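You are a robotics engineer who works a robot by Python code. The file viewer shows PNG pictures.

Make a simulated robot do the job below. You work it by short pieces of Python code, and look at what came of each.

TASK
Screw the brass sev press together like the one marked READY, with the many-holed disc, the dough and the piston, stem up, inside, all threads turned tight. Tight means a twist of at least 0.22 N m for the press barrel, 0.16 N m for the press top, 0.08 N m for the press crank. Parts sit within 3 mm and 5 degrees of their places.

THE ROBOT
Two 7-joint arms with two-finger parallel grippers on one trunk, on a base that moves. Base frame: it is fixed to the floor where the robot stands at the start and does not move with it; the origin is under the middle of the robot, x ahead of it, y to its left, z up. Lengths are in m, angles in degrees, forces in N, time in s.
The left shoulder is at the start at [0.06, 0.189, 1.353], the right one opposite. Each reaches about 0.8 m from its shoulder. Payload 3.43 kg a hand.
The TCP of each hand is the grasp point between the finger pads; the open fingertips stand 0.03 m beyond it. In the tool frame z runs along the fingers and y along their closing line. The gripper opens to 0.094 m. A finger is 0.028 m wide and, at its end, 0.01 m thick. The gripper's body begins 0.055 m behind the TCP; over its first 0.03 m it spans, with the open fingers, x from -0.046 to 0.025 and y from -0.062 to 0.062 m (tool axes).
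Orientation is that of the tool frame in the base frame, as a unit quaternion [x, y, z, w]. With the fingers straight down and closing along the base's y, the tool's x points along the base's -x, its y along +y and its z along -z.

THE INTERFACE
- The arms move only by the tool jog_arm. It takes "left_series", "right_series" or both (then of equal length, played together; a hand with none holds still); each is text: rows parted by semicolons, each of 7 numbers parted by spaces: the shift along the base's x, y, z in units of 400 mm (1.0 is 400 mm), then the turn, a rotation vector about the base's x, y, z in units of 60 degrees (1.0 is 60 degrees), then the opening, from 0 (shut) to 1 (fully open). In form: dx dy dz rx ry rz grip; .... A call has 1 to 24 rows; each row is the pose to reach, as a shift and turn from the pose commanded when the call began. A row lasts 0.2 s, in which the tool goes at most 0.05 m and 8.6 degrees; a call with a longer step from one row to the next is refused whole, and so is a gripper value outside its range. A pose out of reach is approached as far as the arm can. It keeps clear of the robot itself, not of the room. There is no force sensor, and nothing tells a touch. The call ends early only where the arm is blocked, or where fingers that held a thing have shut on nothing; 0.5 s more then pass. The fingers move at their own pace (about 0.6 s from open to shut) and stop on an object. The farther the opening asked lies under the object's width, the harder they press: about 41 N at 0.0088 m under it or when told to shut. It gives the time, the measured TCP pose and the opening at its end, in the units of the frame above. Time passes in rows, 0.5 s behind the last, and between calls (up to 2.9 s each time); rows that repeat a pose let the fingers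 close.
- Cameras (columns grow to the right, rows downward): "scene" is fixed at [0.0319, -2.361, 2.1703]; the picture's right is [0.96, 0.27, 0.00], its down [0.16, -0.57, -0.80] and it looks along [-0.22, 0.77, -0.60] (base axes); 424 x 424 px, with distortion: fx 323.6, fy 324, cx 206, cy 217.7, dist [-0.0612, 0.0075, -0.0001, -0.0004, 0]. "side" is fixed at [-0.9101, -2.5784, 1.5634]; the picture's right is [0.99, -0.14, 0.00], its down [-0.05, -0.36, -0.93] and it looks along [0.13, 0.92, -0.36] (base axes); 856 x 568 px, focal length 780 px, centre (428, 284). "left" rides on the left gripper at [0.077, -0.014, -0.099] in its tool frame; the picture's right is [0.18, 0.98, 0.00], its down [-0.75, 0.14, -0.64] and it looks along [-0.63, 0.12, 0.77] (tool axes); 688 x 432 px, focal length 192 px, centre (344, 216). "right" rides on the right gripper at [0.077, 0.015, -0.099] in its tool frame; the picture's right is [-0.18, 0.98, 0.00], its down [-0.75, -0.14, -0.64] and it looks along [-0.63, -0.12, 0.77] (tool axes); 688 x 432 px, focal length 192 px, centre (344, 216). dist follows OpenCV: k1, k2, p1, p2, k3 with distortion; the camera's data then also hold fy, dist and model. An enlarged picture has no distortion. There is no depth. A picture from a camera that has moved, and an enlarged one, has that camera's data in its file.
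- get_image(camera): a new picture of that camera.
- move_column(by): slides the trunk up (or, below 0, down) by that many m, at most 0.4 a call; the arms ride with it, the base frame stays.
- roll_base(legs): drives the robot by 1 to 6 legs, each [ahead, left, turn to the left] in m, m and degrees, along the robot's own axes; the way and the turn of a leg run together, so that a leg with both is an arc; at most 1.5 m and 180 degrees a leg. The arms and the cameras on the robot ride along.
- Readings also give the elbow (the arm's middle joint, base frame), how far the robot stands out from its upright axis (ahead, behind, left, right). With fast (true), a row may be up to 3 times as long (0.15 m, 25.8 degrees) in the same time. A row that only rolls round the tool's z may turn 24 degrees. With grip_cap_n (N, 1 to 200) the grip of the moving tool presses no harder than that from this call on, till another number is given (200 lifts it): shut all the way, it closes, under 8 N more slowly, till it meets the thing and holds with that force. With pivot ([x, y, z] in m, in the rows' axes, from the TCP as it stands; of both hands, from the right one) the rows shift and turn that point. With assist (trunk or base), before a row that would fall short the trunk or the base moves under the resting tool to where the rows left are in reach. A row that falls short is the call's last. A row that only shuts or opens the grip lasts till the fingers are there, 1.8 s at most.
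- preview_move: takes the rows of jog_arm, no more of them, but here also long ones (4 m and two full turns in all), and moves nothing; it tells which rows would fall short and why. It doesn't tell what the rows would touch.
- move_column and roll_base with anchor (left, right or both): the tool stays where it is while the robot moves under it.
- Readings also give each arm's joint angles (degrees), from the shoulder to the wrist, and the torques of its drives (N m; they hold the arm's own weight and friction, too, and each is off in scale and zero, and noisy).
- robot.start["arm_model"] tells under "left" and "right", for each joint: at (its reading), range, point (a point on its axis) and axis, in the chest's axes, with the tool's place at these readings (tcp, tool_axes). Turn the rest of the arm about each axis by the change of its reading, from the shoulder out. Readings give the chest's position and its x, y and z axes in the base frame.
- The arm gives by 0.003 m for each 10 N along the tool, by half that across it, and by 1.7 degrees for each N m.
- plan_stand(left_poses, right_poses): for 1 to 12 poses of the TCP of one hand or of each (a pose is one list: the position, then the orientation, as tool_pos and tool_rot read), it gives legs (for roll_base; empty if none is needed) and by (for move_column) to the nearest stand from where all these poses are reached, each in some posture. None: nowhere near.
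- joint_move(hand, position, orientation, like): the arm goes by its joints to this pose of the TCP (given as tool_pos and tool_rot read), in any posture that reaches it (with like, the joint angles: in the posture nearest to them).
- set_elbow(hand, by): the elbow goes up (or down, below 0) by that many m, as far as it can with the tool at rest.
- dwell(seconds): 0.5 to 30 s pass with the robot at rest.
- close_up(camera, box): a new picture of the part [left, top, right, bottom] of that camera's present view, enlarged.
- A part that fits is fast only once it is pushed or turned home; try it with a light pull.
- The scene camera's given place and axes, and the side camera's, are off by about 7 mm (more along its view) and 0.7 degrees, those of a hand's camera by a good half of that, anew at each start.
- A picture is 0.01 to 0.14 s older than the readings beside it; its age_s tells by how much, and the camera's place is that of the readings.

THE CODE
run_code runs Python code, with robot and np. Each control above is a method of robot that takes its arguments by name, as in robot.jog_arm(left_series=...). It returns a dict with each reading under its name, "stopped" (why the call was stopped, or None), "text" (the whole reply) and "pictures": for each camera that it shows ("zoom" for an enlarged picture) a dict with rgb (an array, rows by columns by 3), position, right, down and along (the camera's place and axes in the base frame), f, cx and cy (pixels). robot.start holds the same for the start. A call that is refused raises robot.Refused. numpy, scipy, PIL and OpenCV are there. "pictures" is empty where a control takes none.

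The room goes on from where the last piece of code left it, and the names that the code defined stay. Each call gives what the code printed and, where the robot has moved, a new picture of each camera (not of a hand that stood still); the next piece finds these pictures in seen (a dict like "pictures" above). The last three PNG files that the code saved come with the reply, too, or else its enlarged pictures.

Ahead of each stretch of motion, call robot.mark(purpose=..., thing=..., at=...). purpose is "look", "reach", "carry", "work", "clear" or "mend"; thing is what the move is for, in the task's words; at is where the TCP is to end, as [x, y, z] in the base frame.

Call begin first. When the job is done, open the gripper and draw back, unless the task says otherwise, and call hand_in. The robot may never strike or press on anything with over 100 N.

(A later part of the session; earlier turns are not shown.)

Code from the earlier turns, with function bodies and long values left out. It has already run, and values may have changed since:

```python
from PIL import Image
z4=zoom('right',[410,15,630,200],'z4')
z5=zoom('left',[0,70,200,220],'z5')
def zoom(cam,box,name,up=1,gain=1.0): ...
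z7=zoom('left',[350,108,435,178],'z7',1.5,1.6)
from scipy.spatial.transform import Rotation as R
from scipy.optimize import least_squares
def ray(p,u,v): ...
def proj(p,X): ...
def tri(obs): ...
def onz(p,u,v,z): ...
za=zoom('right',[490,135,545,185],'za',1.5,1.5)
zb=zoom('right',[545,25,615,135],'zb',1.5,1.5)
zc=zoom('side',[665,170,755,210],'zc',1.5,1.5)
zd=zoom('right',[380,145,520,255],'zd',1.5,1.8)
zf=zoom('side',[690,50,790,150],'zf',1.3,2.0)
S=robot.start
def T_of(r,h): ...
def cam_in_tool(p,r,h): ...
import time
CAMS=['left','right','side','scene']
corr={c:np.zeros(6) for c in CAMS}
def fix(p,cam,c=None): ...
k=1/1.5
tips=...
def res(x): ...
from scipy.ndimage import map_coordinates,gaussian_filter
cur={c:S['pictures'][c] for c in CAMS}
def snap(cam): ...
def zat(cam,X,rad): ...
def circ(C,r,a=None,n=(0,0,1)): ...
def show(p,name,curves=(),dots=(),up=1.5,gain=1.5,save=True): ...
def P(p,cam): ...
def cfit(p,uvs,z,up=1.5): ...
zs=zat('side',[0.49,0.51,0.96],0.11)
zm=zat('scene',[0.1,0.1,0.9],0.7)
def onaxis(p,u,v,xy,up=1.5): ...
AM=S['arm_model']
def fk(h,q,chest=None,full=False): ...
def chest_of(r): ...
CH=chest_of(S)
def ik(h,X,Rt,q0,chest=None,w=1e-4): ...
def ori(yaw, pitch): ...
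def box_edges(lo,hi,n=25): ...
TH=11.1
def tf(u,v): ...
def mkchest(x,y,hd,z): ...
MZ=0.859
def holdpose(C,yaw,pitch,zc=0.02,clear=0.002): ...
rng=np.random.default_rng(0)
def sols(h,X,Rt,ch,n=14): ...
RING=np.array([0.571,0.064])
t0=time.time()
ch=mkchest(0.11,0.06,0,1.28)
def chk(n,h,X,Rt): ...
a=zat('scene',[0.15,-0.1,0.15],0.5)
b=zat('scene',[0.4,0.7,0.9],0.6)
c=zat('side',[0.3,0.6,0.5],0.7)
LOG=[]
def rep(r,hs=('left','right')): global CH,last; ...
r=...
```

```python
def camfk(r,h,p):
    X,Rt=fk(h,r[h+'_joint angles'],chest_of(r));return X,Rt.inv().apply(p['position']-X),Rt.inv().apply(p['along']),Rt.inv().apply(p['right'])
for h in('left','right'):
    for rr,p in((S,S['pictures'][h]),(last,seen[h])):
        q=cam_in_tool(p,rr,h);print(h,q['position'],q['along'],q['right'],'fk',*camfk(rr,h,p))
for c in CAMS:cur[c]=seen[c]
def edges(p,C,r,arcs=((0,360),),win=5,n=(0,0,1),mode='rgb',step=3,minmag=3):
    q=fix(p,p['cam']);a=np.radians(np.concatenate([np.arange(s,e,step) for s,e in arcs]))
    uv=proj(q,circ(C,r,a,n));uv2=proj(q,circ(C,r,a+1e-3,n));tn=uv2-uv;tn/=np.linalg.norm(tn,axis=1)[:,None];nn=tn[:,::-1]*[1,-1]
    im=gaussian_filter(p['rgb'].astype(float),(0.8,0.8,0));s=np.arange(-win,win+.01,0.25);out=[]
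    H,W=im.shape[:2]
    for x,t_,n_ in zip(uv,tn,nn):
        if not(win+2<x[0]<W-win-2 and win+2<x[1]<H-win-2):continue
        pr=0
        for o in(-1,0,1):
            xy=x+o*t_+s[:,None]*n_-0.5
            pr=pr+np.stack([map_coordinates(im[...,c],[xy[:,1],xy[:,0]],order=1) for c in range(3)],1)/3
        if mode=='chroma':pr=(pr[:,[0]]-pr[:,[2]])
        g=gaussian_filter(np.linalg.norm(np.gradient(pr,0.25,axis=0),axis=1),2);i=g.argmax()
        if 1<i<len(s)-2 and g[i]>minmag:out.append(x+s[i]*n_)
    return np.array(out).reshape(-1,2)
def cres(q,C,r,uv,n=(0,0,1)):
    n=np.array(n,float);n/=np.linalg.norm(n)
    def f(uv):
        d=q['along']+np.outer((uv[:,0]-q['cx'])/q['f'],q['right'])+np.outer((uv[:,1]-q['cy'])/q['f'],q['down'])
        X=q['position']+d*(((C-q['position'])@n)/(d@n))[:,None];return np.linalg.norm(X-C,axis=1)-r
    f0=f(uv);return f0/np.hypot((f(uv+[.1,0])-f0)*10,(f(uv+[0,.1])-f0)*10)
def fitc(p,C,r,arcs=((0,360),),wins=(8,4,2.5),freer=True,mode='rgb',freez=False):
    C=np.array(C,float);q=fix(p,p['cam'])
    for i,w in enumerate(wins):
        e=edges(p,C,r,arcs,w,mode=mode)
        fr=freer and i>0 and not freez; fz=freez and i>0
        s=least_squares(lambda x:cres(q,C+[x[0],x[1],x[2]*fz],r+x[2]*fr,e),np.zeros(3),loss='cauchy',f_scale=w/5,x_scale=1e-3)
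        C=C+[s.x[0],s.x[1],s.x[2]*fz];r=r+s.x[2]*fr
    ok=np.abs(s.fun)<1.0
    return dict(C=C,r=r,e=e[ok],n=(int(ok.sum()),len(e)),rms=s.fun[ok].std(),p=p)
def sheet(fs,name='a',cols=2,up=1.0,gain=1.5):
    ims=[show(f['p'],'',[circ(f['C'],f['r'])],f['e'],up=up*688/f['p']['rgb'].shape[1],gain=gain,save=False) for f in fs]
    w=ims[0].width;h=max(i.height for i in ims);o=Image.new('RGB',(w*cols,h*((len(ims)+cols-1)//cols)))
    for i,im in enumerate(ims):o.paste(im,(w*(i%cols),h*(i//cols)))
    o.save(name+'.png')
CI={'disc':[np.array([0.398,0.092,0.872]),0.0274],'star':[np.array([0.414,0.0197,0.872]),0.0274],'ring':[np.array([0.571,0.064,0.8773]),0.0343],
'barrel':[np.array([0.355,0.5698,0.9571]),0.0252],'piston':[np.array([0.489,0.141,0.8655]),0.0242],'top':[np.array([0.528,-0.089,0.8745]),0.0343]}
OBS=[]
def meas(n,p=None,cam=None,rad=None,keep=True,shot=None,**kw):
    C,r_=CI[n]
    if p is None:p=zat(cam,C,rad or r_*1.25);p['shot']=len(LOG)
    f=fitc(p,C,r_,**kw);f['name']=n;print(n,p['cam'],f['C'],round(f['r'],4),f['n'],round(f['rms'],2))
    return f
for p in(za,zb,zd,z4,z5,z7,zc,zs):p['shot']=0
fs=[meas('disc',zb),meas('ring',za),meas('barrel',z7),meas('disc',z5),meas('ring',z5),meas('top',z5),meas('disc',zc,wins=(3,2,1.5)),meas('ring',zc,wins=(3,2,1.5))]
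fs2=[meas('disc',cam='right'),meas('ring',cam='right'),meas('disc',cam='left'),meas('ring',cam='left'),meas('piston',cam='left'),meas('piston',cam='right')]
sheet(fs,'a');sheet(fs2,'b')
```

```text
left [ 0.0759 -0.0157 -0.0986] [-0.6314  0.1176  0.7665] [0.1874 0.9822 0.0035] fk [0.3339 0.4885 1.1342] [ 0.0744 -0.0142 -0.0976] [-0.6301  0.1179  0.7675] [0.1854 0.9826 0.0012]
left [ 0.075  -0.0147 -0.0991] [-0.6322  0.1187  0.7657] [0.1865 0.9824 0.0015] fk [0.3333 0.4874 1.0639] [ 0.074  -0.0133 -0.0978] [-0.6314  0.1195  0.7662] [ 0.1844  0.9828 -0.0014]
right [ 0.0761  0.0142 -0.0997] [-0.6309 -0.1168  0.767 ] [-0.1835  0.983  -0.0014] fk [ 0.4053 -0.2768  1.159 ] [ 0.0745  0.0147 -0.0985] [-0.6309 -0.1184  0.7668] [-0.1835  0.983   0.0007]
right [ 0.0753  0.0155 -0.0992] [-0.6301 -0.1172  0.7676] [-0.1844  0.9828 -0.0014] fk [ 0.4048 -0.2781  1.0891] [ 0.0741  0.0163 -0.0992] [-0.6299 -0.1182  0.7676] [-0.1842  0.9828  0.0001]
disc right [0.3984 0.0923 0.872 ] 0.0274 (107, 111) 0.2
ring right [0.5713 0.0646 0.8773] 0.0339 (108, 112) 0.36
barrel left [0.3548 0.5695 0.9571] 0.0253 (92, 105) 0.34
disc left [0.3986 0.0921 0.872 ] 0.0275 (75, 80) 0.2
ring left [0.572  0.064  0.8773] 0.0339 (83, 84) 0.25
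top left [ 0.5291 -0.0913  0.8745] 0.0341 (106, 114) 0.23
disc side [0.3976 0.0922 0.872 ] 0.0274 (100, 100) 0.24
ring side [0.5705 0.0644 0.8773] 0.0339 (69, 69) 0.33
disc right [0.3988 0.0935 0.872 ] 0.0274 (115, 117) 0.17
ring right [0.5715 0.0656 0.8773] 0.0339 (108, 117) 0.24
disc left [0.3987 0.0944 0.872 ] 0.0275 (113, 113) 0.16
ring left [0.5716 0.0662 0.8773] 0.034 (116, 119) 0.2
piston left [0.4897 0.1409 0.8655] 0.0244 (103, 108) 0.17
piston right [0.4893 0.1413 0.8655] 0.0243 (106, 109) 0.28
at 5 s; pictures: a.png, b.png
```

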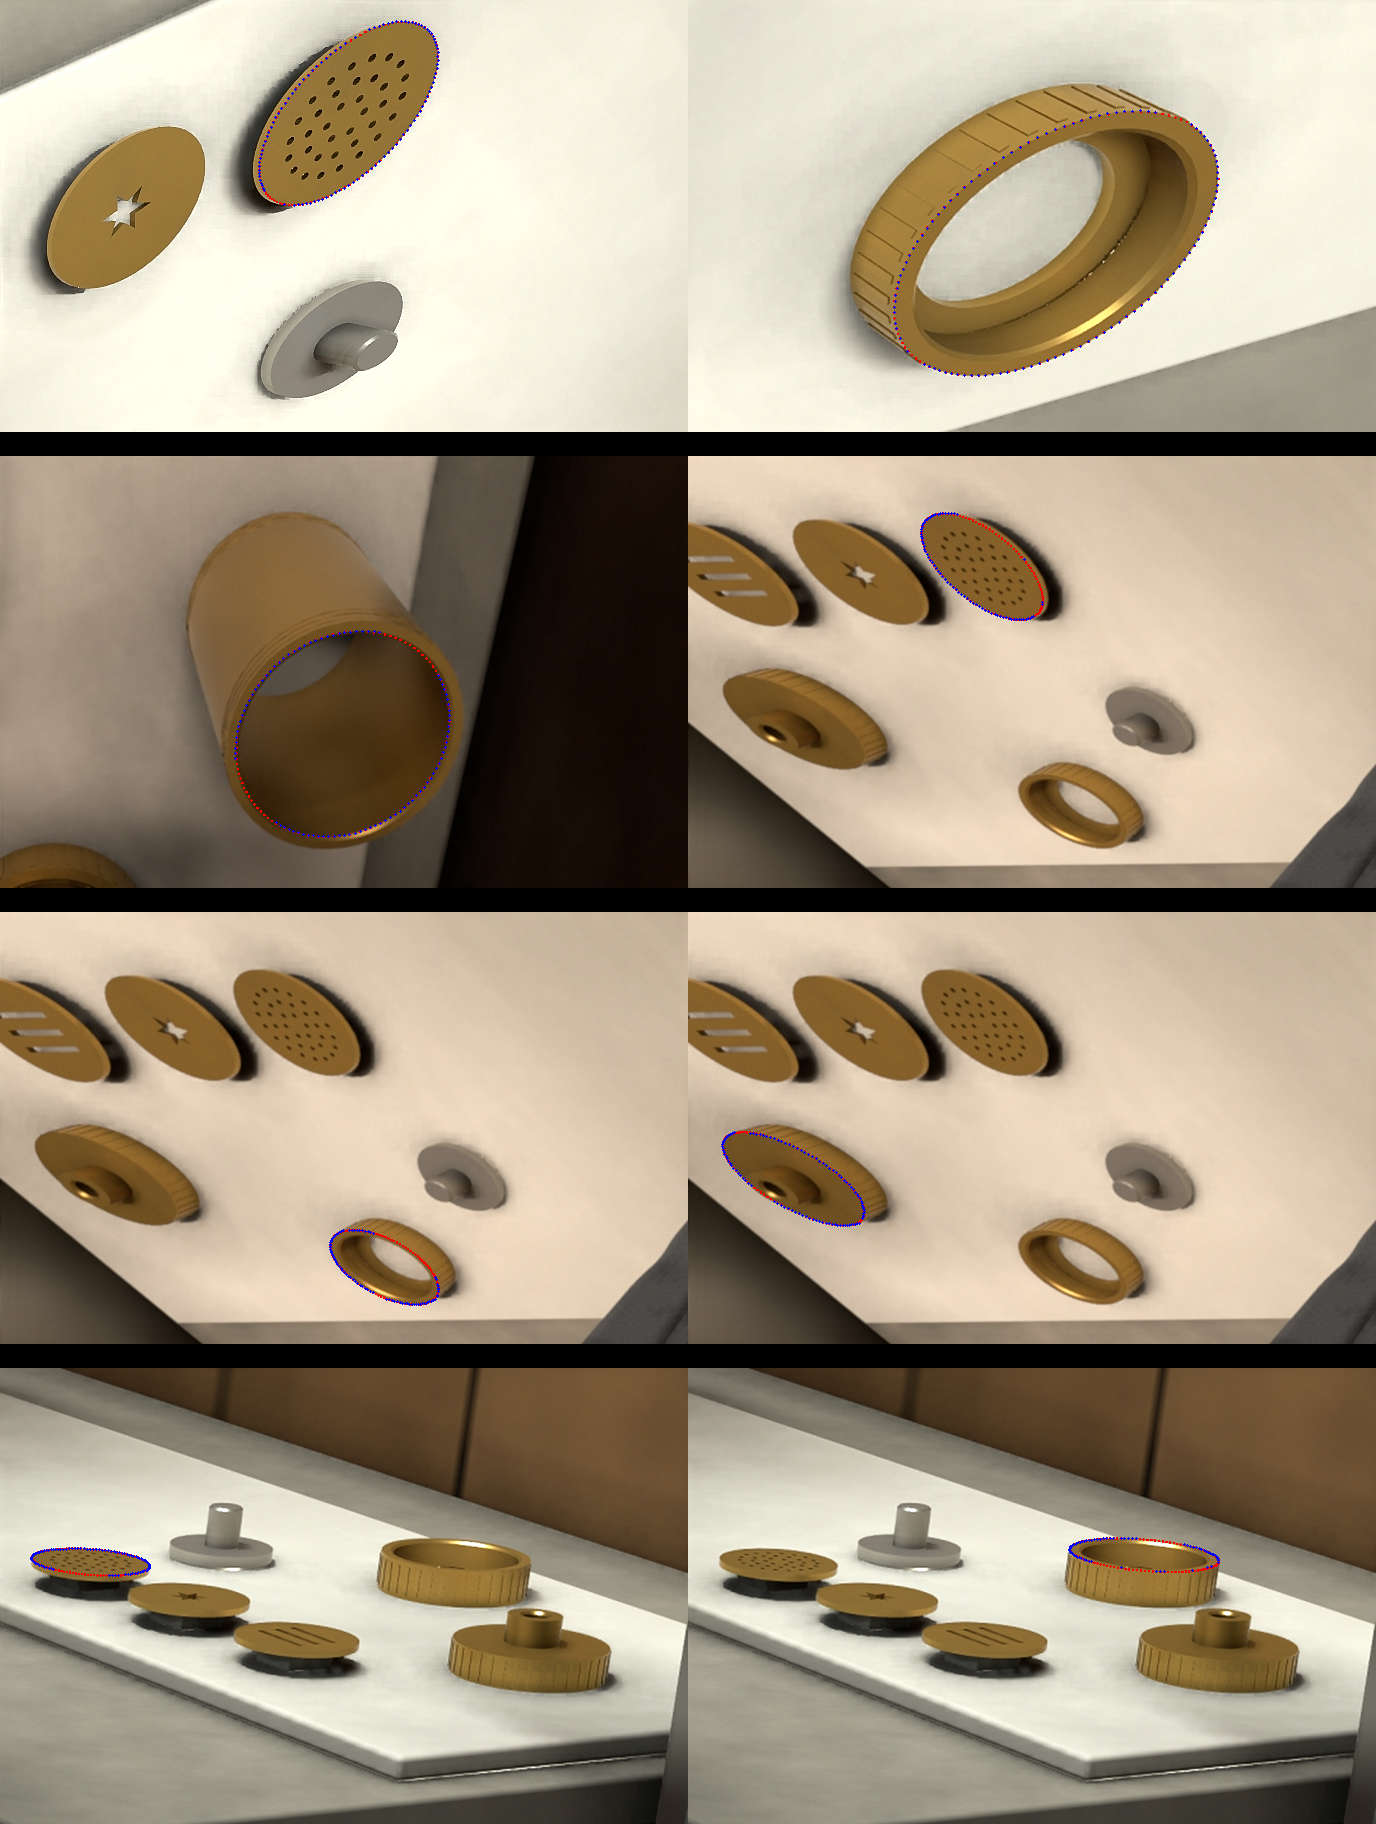

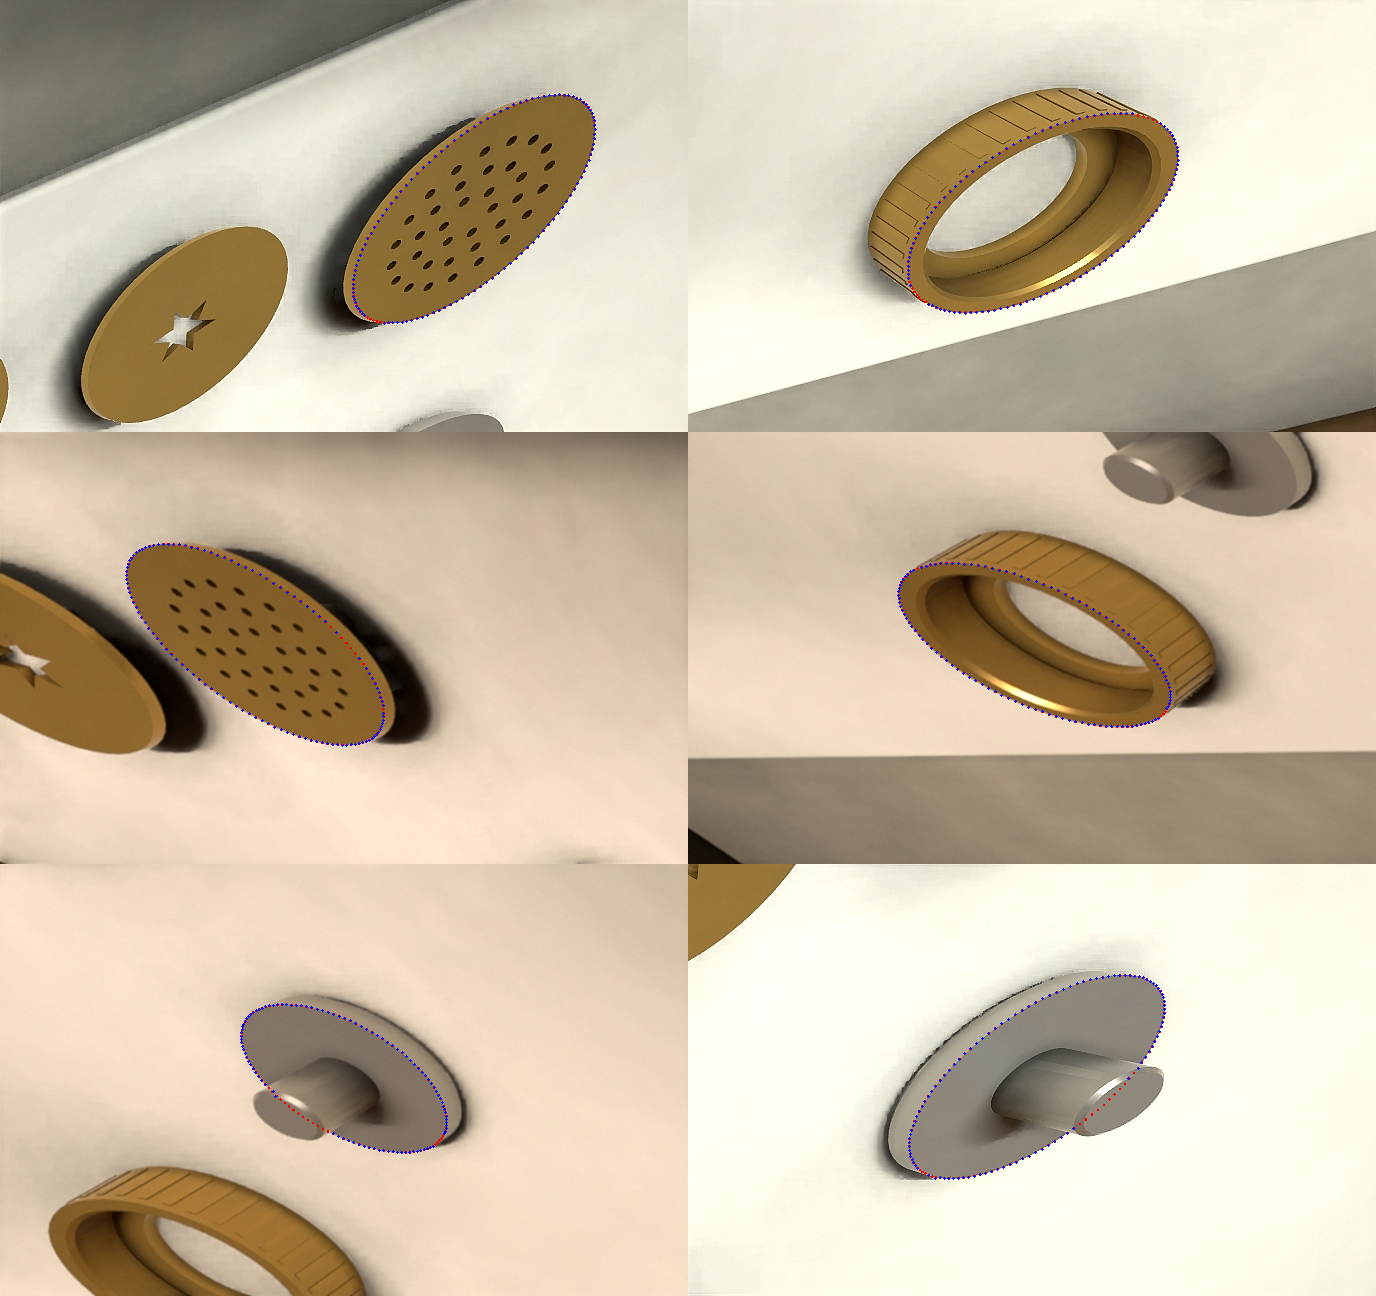

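```python
from scipy.spatial.transform import Slerp
from scipy.ndimage import gaussian_filter1d
OBS+=fs+fs2
cmd={'left':[np.array([0.3342,0.4888,1.063]),ori(180,90),0.094],'right':[np.array([0.4058,-0.2772,1.0888]),ori(180,90),0.094]}
def plan(h,wps,v=0.04,w=7.5,wz=18,smooth=0.5,n=None,minrows=1,ease=True):
    # wps: list of (pos,rot,width); None keeps the last. Rounded corners, eased ends.
    W=[list(cmd[h])]
    for x in wps:W.append([W[-1][i] if x[i] is None else(np.array(x[i],float) if i==0 else x[i]) for i in range(3)])
    L=[0]
    for a,b in zip(W,W[1:]):
        rv=np.degrees((a[1].inv()*b[1]).as_rotvec());d=np.linalg.norm(b[0]-a[0]);ang=np.linalg.norm(rv)
        L.append(L[-1]+max(d/v,ang/(wz if np.linalg.norm(rv[:2])<0.01*ang else w),0.05))
    L=np.array(L);s=np.linspace(0,L[-1],400)
    X=np.stack([np.interp(s,L,[x[0][i] for x in W]) for i in range(3)],1)
    Q=Slerp(L,R.concatenate([x[1] for x in W]))(s).as_quat()
    for i in range(1,len(Q)):
        if Q[i]@Q[i-1]<0:Q[i]*=-1
    A=np.c_[X,Q]
    if len(W)>2 and smooth:
        B=np.r_[2*A[0]-A[:0:-1],A,2*A[-1]-A[-2::-1]];A=gaussian_filter1d(B,min(80,smooth/L[-1]*400),axis=0)[399:799]
    G=np.interp(s,L,[x[2] for x in W])
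    def steps(m):
        st=np.ones(m)
        if ease and m>=3:st[0]=0.5;st[-1]=0.35;st[-2]=min(st[-2],0.8)
        return st
    if n is None:
        n=minrows
        while steps(n).sum()<L[-1]-1e-6:n+=1
    u=np.cumsum(steps(n));u=u/u[-1]*L[-1];out=[]
    for x in u:
        a=np.array([np.interp(x,s,A[:,j]) for j in range(7)]);out.append([a[:3],R.from_quat(a[3:]),float(np.interp(x,s,G))])
    out[-1]=W[-1]
    return out
def rows(h,ps):
    p0,R0,_=cmd[h]
    return '; '.join(' '.join('%.6f'%x for x in np.r_[(p-p0)/0.4,np.degrees((Rt*R0.inv()).as_rotvec())/60,np.clip(g/0.094,0,1)]) for p,Rt,g in ps)
def prev(**ps):
    r=robot.preview_move(**{h+'_series':rows(h,p) for h,p in ps.items()});print(r['text']);return r
def run(cap=None,quiet=False,**ps):
    n=len(next(iter(ps.values())));i=0
    while i<n:
        j=min(n,i+24)
        for h,p in ps.items():
            tot=0;pr=cmd[h][1]
            for m in range(i,j):
                if np.degrees((p[m][1]*cmd[h][1].inv()).magnitude())>170 and m>i: j=m;break
        kw={h+'_series':rows(h,p[i:j]) for h,p in ps.items()}
        if cap is not None:kw['grip_cap_n']=cap
        r=robot.jog_arm(**kw)
        if r['stopped']:
            rep(r);print(r['text']);raise RuntimeError('stopped in rows %d-%d'%(i,j))
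        for h,p in ps.items():cmd[h]=list(p[j-1])
        i=j
    rep(r,() if quiet else tuple(ps));return r
pr=plan('right',[([0.398,0.06,0.99],ori(270,90),0.074),([0.3985,0.093,0.925],ori(281,90),0.072)],wz=8)
print(len(pr));prev(right=pr)
```

```text
15
every row is in reach
at 5 s; pictures: scene, side
```

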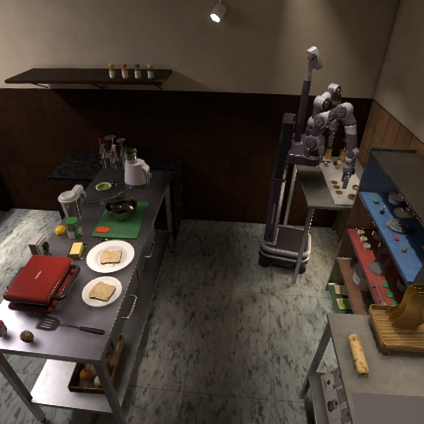

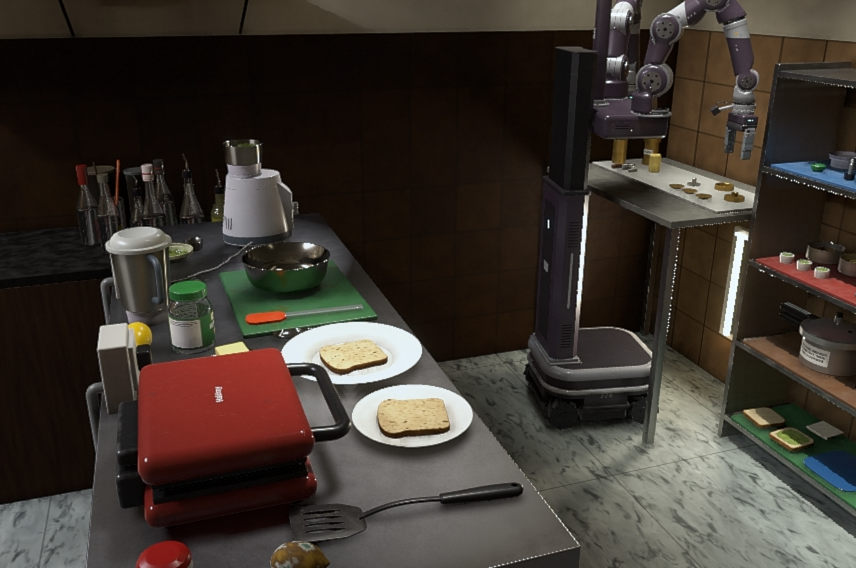

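```python
r=run(right=pr)
CT={h:cam_in_tool(fix(S['pictures'][h],h),S,h) for h in('left','right')}
corr['raw']=np.zeros(6)
def intool(p,h=None):
    h=h or p['cam'];q=dict(p)
    for k_ in('position','right','down','along'):q[k_]=CT[h][k_]
    q['cam']='raw';return q
def atpose(p,t,Rt,h=None):
    q=intool(p,h);q['position']=t+Rt.apply(q['position'])
    for k_ in('right','down','along'):q[k_]=Rt.apply(q[k_])
    return q
print(fk('right',r['right_joint angles'])[0],cmd['right'][0],cam_in_tool(cur['right'],r,'right')['position'])
f1=meas('disc',cam='right',wins=(14,5,2.5));f2=meas('star',cam='right',wins=(14,5,2.5));f3=meas('ring',cam='right',wins=(12,5,2.5));f4=meas('top',cam='right',wins=(12,5,2.5))
for f in(f1,f2,f3,f4): g=meas(f['name'],atpose(f['p'],*cmd['right'][:2]),wins=(14,5,2.5),freez=True)
sheet([f1,f2,f3,f4],'a')
t,Rt=cmd['right'][:2]
a=zat('side',CI['disc'][0],0.05);show(a,'b',[t+Rt.apply(box_edges([-.014,-.036,0],[.014,.036,.03]))],up=2)
```

```text
t 8.7 stopped None
  right [0.3997, 0.0914, 0.9258] z [ 0.003 -0.003 -1.   ] x [ 0.191 -0.982  0.003] w 0.073 
    q [-43.7, 39.9, 39.9, 96.3, -1.4, 3.8, -55.9] tau [0.83, -14.32, -6.2, -1.16, 0.15, -0.02, 0.05]
[0.3983 0.0914 0.9269] [0.3985 0.093  0.925 ] [ 0.3343  0.1348 -0.2617]
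numpy/_core/_methods.py:222: RuntimeWarning: Degrees of freedom <= 0 for slice
  ret = _var(a, axis=axis, dtype=dtype, out=out, ddof=ddof,
numpy/_core/_methods.py:180: RuntimeWarning: invalid value encountered in divide
  arrmean = um.true_divide(arrmean, div, out=arrmean,
numpy/_core/_methods.py:214: RuntimeWarning: invalid value encountered in scalar divide
  ret = ret.dtype.type(ret / rcount)
disc right [0.398 0.092 0.872] 0.0274 (0, 0) nan
star right [0.414  0.0197 0.872 ] 0.0274 (0, 0) nan
ring right [0.571  0.064  0.8773] 0.0343 (0, 0) nan
top right [ 0.528  -0.089   0.8745] 0.0343 (0, 0) nan
disc raw [0.398 0.092 0.872] 0.0274 (0, 0) nan
star raw [0.414  0.0197 0.872 ] 0.0274 (0, 0) nan
ring raw [0.571  0.064  0.8773] 0.0343 (0, 0) nan
top raw [ 0.528  -0.089   0.8745] 0.0343 (0, 0) nan
at 9 s; pictures: scene, right, side, a.png, b.png
```

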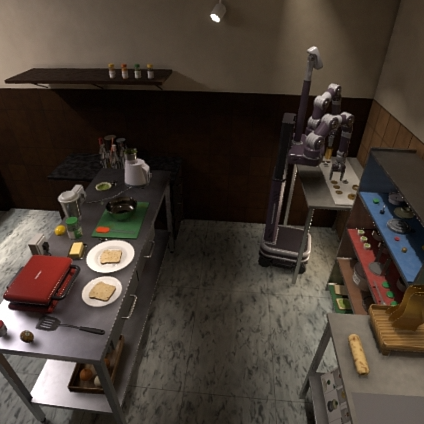

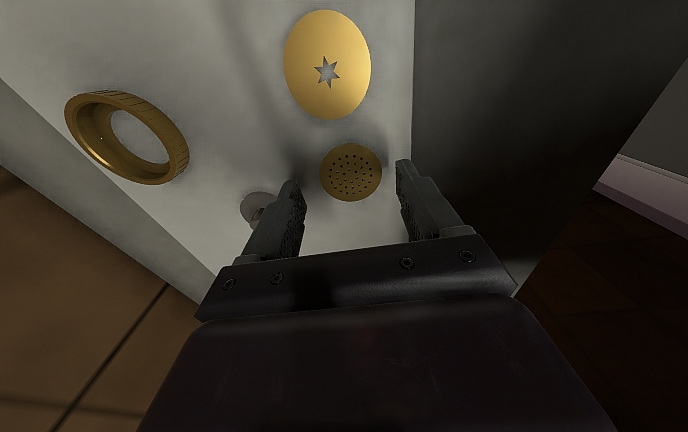

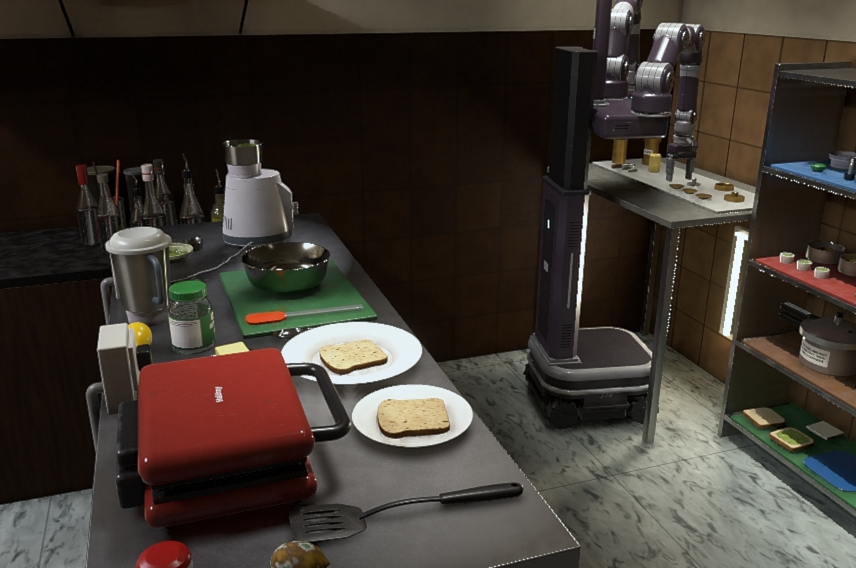

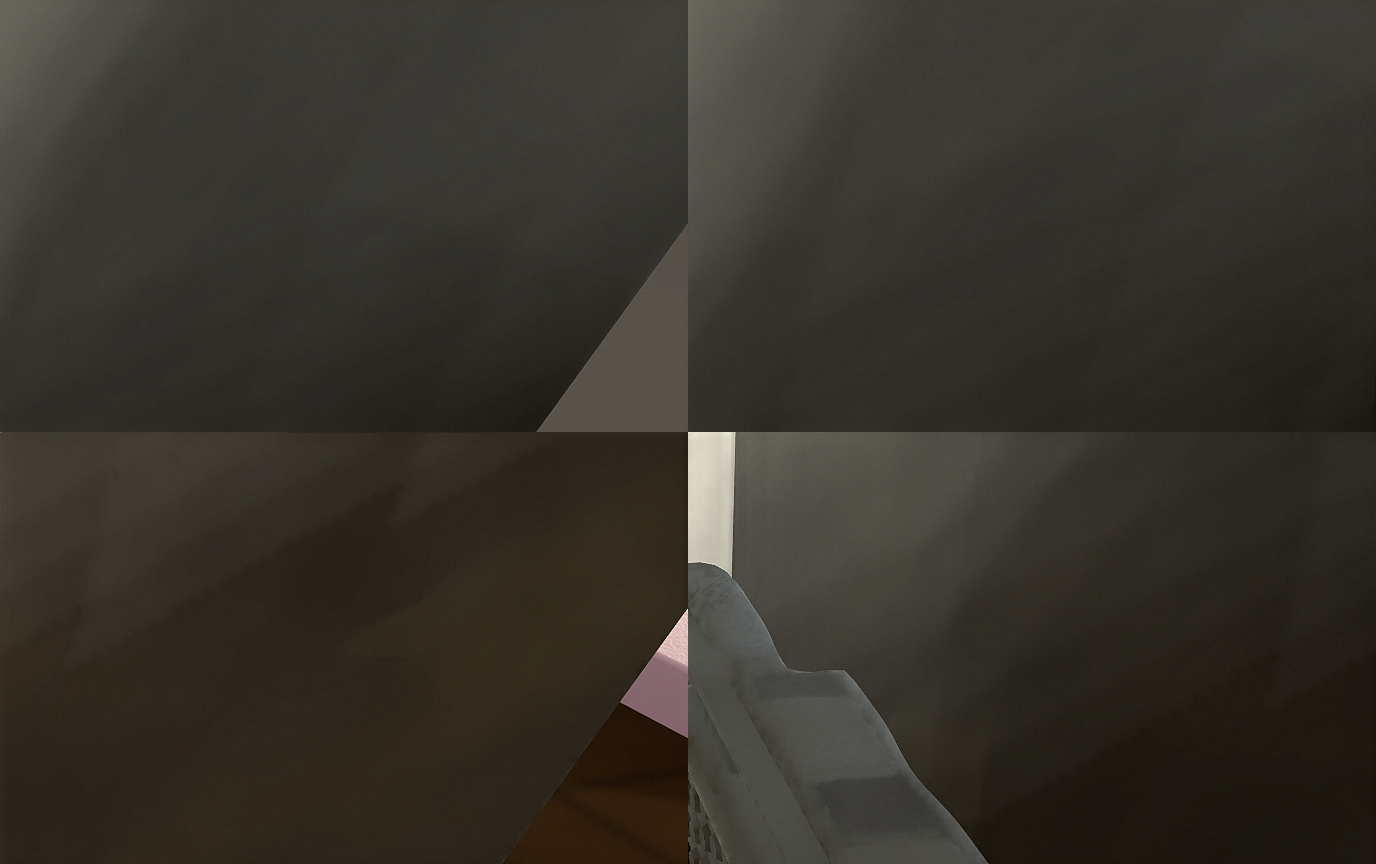

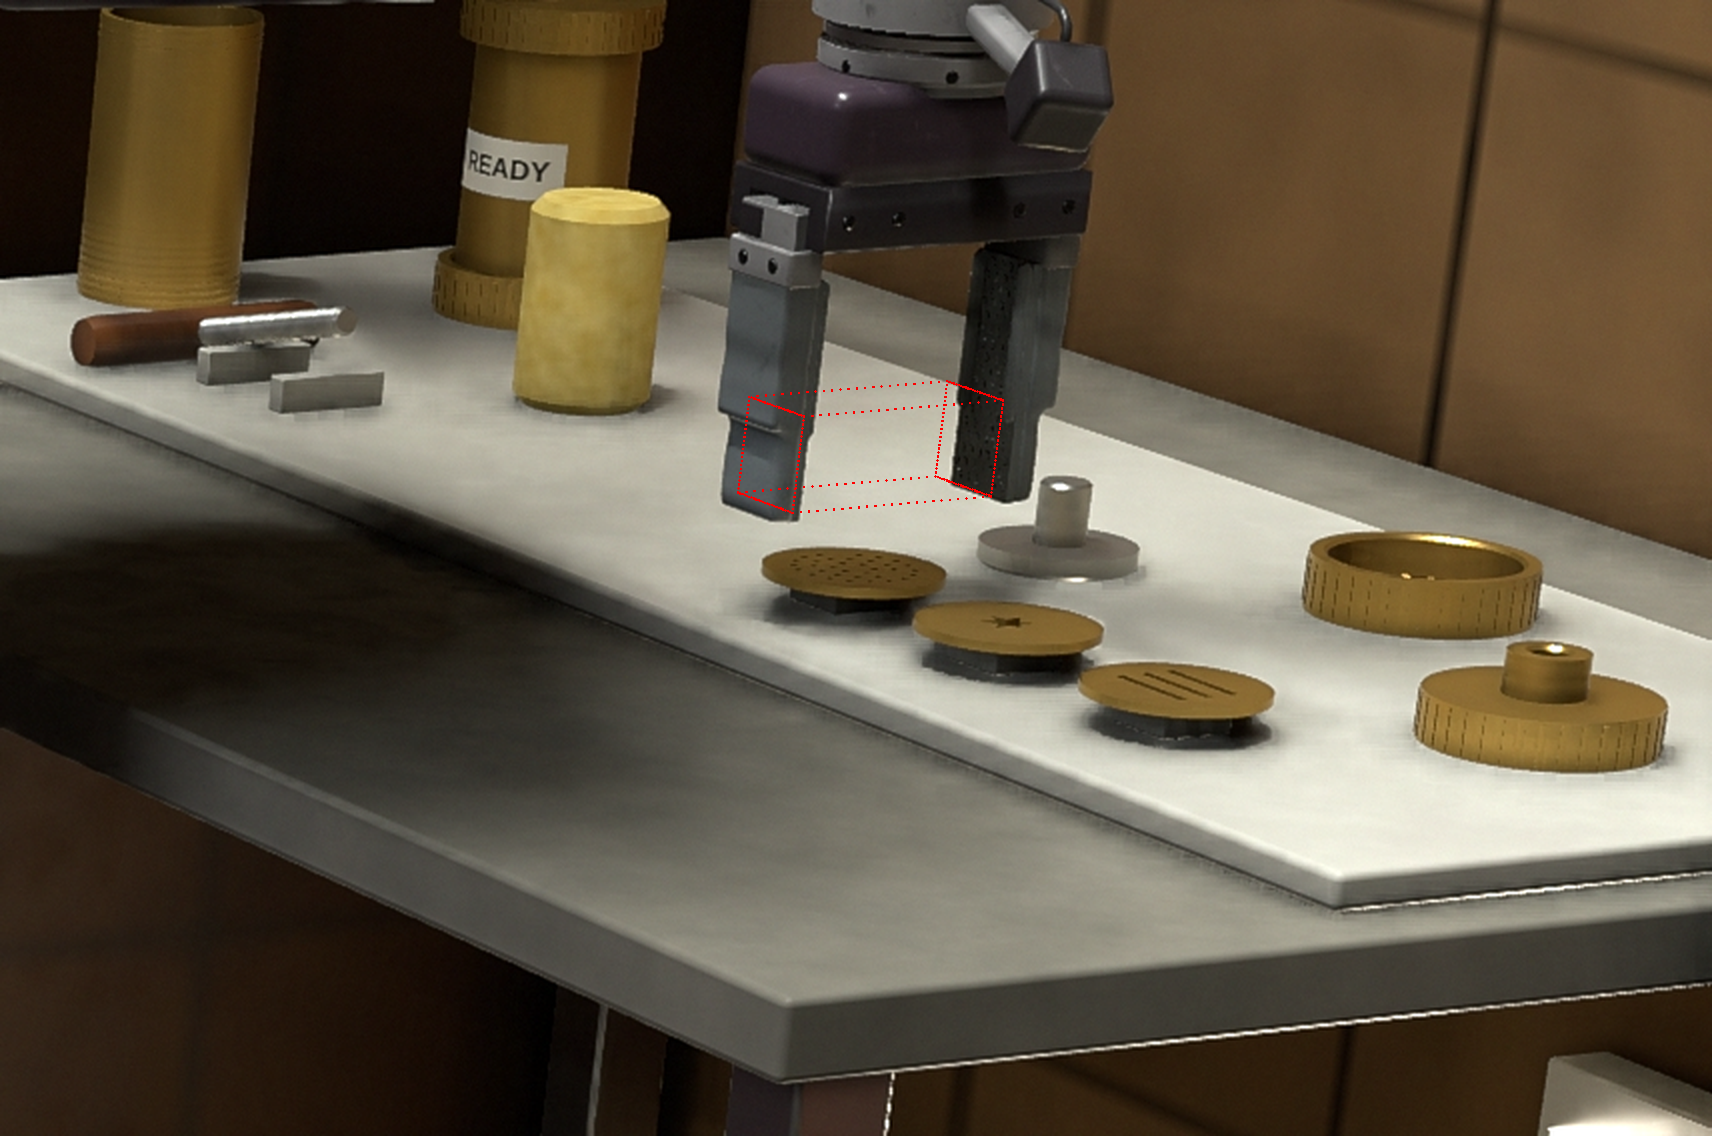

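```python
snap('right')
print(fk('right',r['right_joint angles'])[0],cmd['right'][0],cam_in_tool(cur['right'],r,'right')['position'])
f1=meas('disc',cam='right',wins=(14,5,2.5));f2=meas('star',cam='right',wins=(14,5,2.5));f3=meas('ring',cam='right',wins=(12,5,2.5))
CI['ring'][1]=0.0339
for f in(f1,f2,f3): g=meas(f['name'],atpose(f['p'],*cmd['right'][:2]),wins=(14,5,2.5),freez=True)
sheet([f1,f2,f3],'a')
```

```text
[0.3983 0.0914 0.9269] [0.3985 0.093  0.925 ] [ 0.0776  0.0127 -0.0991]
disc right [0.3985 0.0942 0.872 ] 0.0277 (114, 116) 0.28
star right [0.4148 0.0211 0.872 ] 0.0276 (119, 120) 0.15
ring right [0.5725 0.066  0.8773] 0.0343 (106, 114) 0.26
disc raw [0.3974 0.0936 0.8707] 0.0274 (14, 20) 0.52
star raw [0.4126 0.0221 0.8735] 0.0274 (30, 42) 0.51
ring raw [0.5709 0.0658 0.8788] 0.0339 (33, 48) 0.46
at 9 s; pictures: a.png
```

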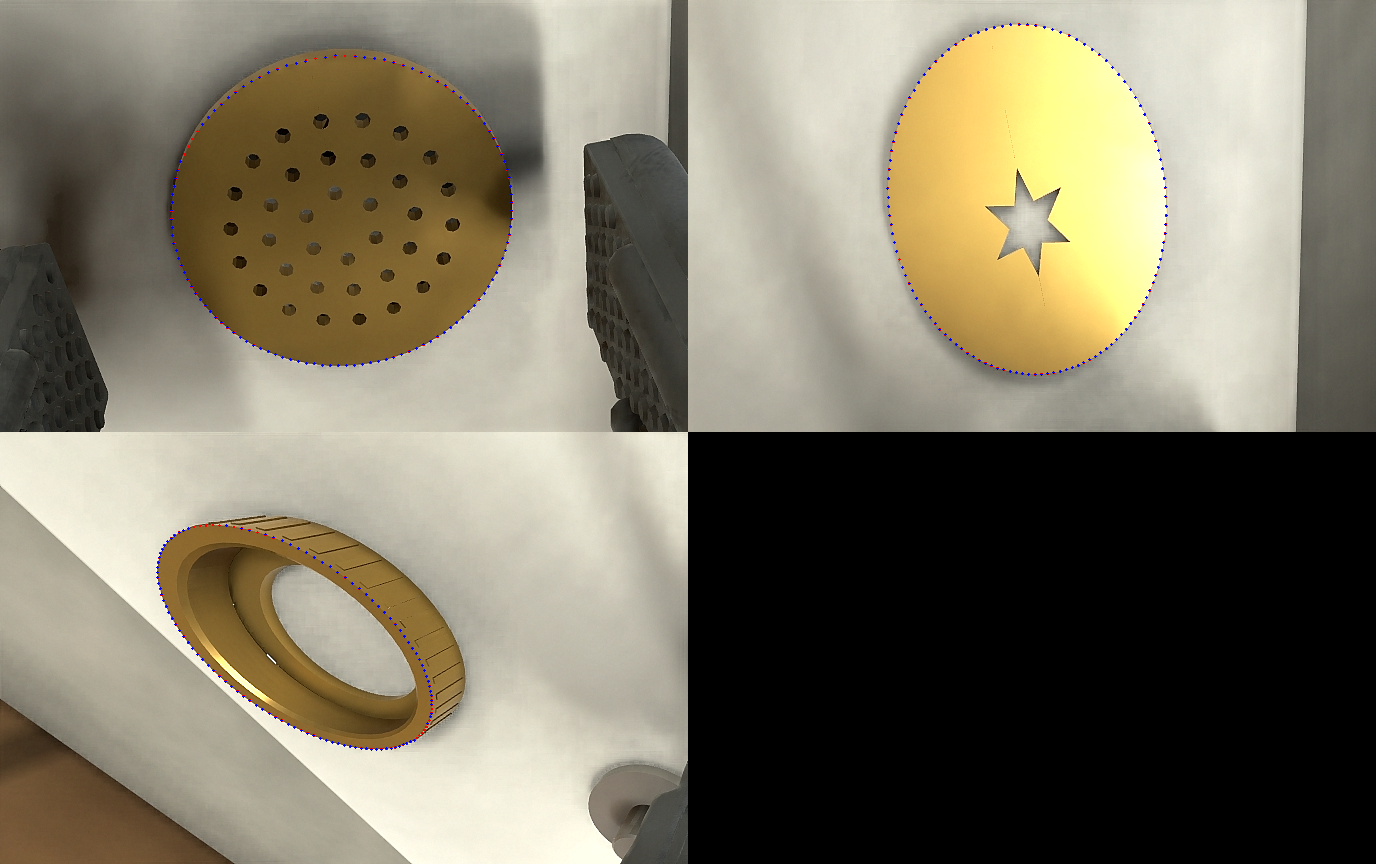

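```python
OBS+=[f1,f2,f3]
OBS+=[meas('star',zb),meas('star',z5),meas('piston',zb),meas('piston',z5),meas('star',zc,wins=(3,2,1.5))]
def Mof(p):
    M=np.stack([p['right'],p['down'],p['along']],1);U,_,Vt=np.linalg.svd(M);return R.from_matrix(U@Vt)
NOM={}
for h,s,y in(('left',1,-0.0145),('right',-1,0.0145)):
    NOM[h]=(np.array([0.0767,y,-0.099]),Mof({'right':[0.1845*s,0.9828,0],'down':[-0.754,0.1415*s,-0.6415],'along':[-0.6305,0.1184*s,0.767]}))
def prior(h,rd,p):
    tA,RA=T_of(rd,h);RB=Mof(p)*NOM[h][1].inv();tB=p['position']-RB.apply(NOM[h][0]);tC,RC=fk(h,rd[h+'_joint angles'],chest_of(rd))
    return (tA+tB+tC)/3,R.concatenate([RA,RB,RC]).mean()
def mkcam(p,pos,Rc):
    q={k_:p[k_] for k_ in('f','cx','cy','rgb')};q['position']=pos;q['right'],q['down'],q['along']=Rc.as_matrix().T;q['cam']='raw';return q
MNT={h:np.zeros(6) for h in NOM}
def mount(h,m=None):
    m=MNT[h] if m is None else m;return NOM[h][0]+m[:3],NOM[h][1]*R.from_rotvec(m[3:])
RPRI={}
def ba():
    shots=sorted({(f['p']['cam'],f['p']['shot']) for f in OBS if f['p']['cam'] in NOM});ns=sorted({f['name'] for f in OBS})
    PR={}
    for f in OBS:
        h,i=f['p']['cam'],f['p']['shot']
        if h in NOM:PR[h,i]=prior(h,S if i==0 else LOG[i-1],f['p'])
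    o1=18;o2=o1+6*len(shots)
    def rs(x):
        m={'left':x[:6],'right':x[6:12]};out=[]
        for h in m:out+=[m[h][:3]/0.003,m[h][3:]/np.radians(.3)]
        out+=[x[12:15]/0.005,x[15:18]/np.radians(.5)]
        cams={}
        for j,(h,i) in enumerate(shots):
            d=x[o1+6*j:o1+6*j+6];out+=[d[:3]/0.0005,d[3:]/np.radians(.08)]
            t=PR[h,i][0]+d[:3];Rt=PR[h,i][1]*R.from_rotvec(d[3:]);mp,mR=mount(h,m[h]);cams[h,i]=(t+Rt.apply(mp),Rt*mR)
        for f in OBS:
            p=f['p'];c=x[o2+4*ns.index(f['name']):][:4]
            q=mkcam(p,*cams[p['cam'],p['shot']]) if p['cam'] in NOM else fix(p,'side',x[12:18])
            out.append(cres(q,c[:3],c[3],f['e'][::3])/1.0)
        for c,p,u,v,sx,sy in tips:
            out.append((proj(mkcam(p,*mount(c,m[c])),[0.0137*sx,0.0473*sy,0.03])-[u*k,v*k])/2)
        for n_,r_ in RPRI.items():out.append([(x[o2+4*ns.index(n_)+3]-r_)/0.0001])
        return np.concatenate(out)
    x0=np.r_[MNT['left'],MNT['right'],corr['side'],np.zeros(6*len(shots)),np.concatenate([np.r_[CI[n_][0],CI[n_][1]] for n_ in ns])]
    s=least_squares(rs,x0,x_scale=1e-3,loss='soft_l1',max_nfev=25);x=s.x
    MNT['left'],MNT['right'],corr['side']=x[:6],x[6:12],x[12:18]
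    for h in NOM:
        print(h,MNT[h][:3],np.degrees(MNT[h][3:]));CT[h]=mkcam(S['pictures'][h],*mount(h));corr[h]=np.r_[NOM[h][1].inv().apply(MNT[h][:3]),MNT[h][3:]]
    for j,sh in enumerate(shots):d=x[o1+6*j:][:6];print(sh,PR[sh][0]+d[:3],(d[:3]*1e3).round(1),np.degrees(d[3:]).round(2))
    for j,n_ in enumerate(ns):c=x[o2+4*j:][:4];CI[n_]=[c[:3].copy(),c[3]];print(n_,c.round(5))
    print('tips',[(proj(mkcam(p,*mount(c)),[0.0137*sx,0.0473*sy,0.03])-[u*k,v*k]).round(1) for c,p,u,v,sx,sy in tips])
ba()
```

```text
star right [0.4147 0.0199 0.872 ] 0.0275 (78, 83) 0.23
star left [0.4149 0.0188 0.872 ] 0.0276 (94, 96) 0.22
piston right [0.489  0.1401 0.8655] 0.0242 (100, 103) 0.17
piston left [0.4896 0.1391 0.8655] 0.0243 (81, 85) 0.17
star side [0.4142 0.0205 0.872 ] 0.0274 (88, 88) 0.31
left [ 0.0006  0.0032 -0.0034] [ 0.0767 -0.0614  0.2301]
right [-0.0006 -0.0028 -0.0003] [ 0.3524 -0.1497  0.4579]
('left', 0) [0.335  0.4891 1.1332] [-0.1  0.1 -0.1] [-0.02  0.01  0.01]
('left', 2) [0.3344 0.4884 1.0633] [-0.1  0.   0.3] [0.02 0.01 0.  ]
('right', 0) [ 0.4065 -0.2765  1.1584] [-0.1  0.2 -0.1] [-0.  0. -0.]
('right', 2) [ 0.4059 -0.2771  1.0892] [-0.1  0.2  0.1] [-0.    0.   -0.03]
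('right', 3) [0.4004 0.0907 0.9261] [ 0.6 -0.6 -0.1] [-0.01  0.02  0.06]
barrel [0.3681 0.582  0.9182 0.0289]
disc [0.3975 0.0936 0.8738 0.0275]
piston [0.4879 0.1407 0.8678 0.0243]
ring [0.5702 0.0654 0.8789 0.0339]
star [0.4136 0.021  0.8739 0.0274]
top [ 0.5565 -0.1502  0.8371  0.0375]
tips [array([-0.7,  0.1]), array([-0.7,  1.9]), array([0.5, 0.2]), array([1.3, 0.2]), array([-0.8, -1. ]), array([-0.8,  1.3]), array([ 0.6, -1.3]), array([0.6, 2.2])]
at 9 s; pictures: none, as the robot has not moved
```

```python
OBS=[f for f in OBS if f['name'] not in('barrel','top')]
CI['barrel']=[np.array([0.354,0.5705,0.959]),0.0252];CI['top']=[np.array([0.527,-0.089,0.876]),0.0339]
MZ=0.861
def est(h):
    snap(h);return prior(h,last,cur[h])
def zt(h,pose,X,rad):
    # close-up round X with the camera placed by a given tool pose
    p=atpose(cur[h],*pose,h=h);uv=proj(p,X);d=np.asarray(X)-p['position']
    hh=max(36,p['f']*rad*np.linalg.norm(d)/(d@p['along'])**2)
    b=[max(0,uv[0]-hh),max(0,uv[1]-hh),min(688,uv[0]+hh),min(432,uv[1]+hh)]
    q=robot.close_up(camera=h,box=[int(round(x)) for x in b])['pictures']['zoom'];q['cam']=h;q['shot']=len(LOG)
    o=atpose(q,*pose);o['src']=q;return o
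def search(p,C,r_,span=0.003,st=0.0005,arcs=((0,360),),zs=(0,)):
    im=gaussian_filter(p['rgb'].astype(float),(1.5,1.5,0));gy,gx=np.gradient(im,axis=(0,1));q=fix(p,p['cam'])
    a=np.radians(np.concatenate([np.arange(s,e,3) for s,e in arcs]));best=(-1,None)
    uv=proj(q,circ(C,r_,a));tn=proj(q,circ(C,r_,a+1e-3))-uv;tn/=np.linalg.norm(tn,axis=1)[:,None];nn=tn[:,::-1]*[1,-1]
    for dz in zs:
      for dx in np.arange(-span,span+1e-9,st):
        for dy in np.arange(-span,span+1e-9,st):
            c=C+np.array([dx,dy,dz]);uv=proj(q,circ(c,r_,a)).astype(int);u=np.clip(uv[:,0],0,im.shape[1]-1);v=np.clip(uv[:,1],0,im.shape[0]-1)
            sc=np.sqrt(np.linalg.norm(gx[v,u]*nn[:,[0]]+gy[v,u]*nn[:,[1]],axis=1)).sum()
            if sc>best[0]:best=(sc,c)
    return best[1]
def loc(p,C,r_,name='',span=0.003,arcs=((0,360),),freez=True,wins=(5,4,2.5),zs=(-.002,0,.002)):
    C=search(p,np.array(C,float),r_,span,arcs=arcs,zs=zs if freez else(0,));f=fitc(p,C,r_,arcs,wins=wins,freez=freez);print(name,f['C'],round(f['r'],4),f['n'],round(f['rms'],2));return f
act=np.array([0.4004,0.0907,0.9261]);tgt=np.array([0.3975,0.0936,0.8993])
r=run(right=plan('right',[(cmd['right'][0]+(tgt-act)*[0.7,0.7,1],None,None)],v=0.015))
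pose=est('right');print(pose[0],cmd['right'][0])
p=zt('right',pose,CI['disc'][0],0.036);f=loc(p,*CI['disc'],'disc');print('in tool',pose[1].inv().apply(f['C']-pose[0]))
sheet([f],'a',cols=1,up=1.5);a=zat('side',CI['disc'][0],0.05);show(a,'b',up=1.5)
```

```text
t 9.5 stopped None
  right [0.3982, 0.0927, 0.897] z [ 0.003 -0.003 -1.   ] x [ 0.191 -0.982  0.003] w 0.073 
    q [-44.1, 45.0, 41.0, 92.1, -2.7, 1.9, -54.1] tau [1.43, -14.85, -6.01, -0.88, 0.23, -0.03, 0.02]
[0.3975 0.0925 0.8978] [0.3965 0.095  0.8982]
disc [0.3965 0.094  0.8738] 0.0275 (110, 114) 0.2
in tool [-0.0017  0.0007  0.024 ]
at 10 s; pictures: scene, right, side, a.png, b.png
```

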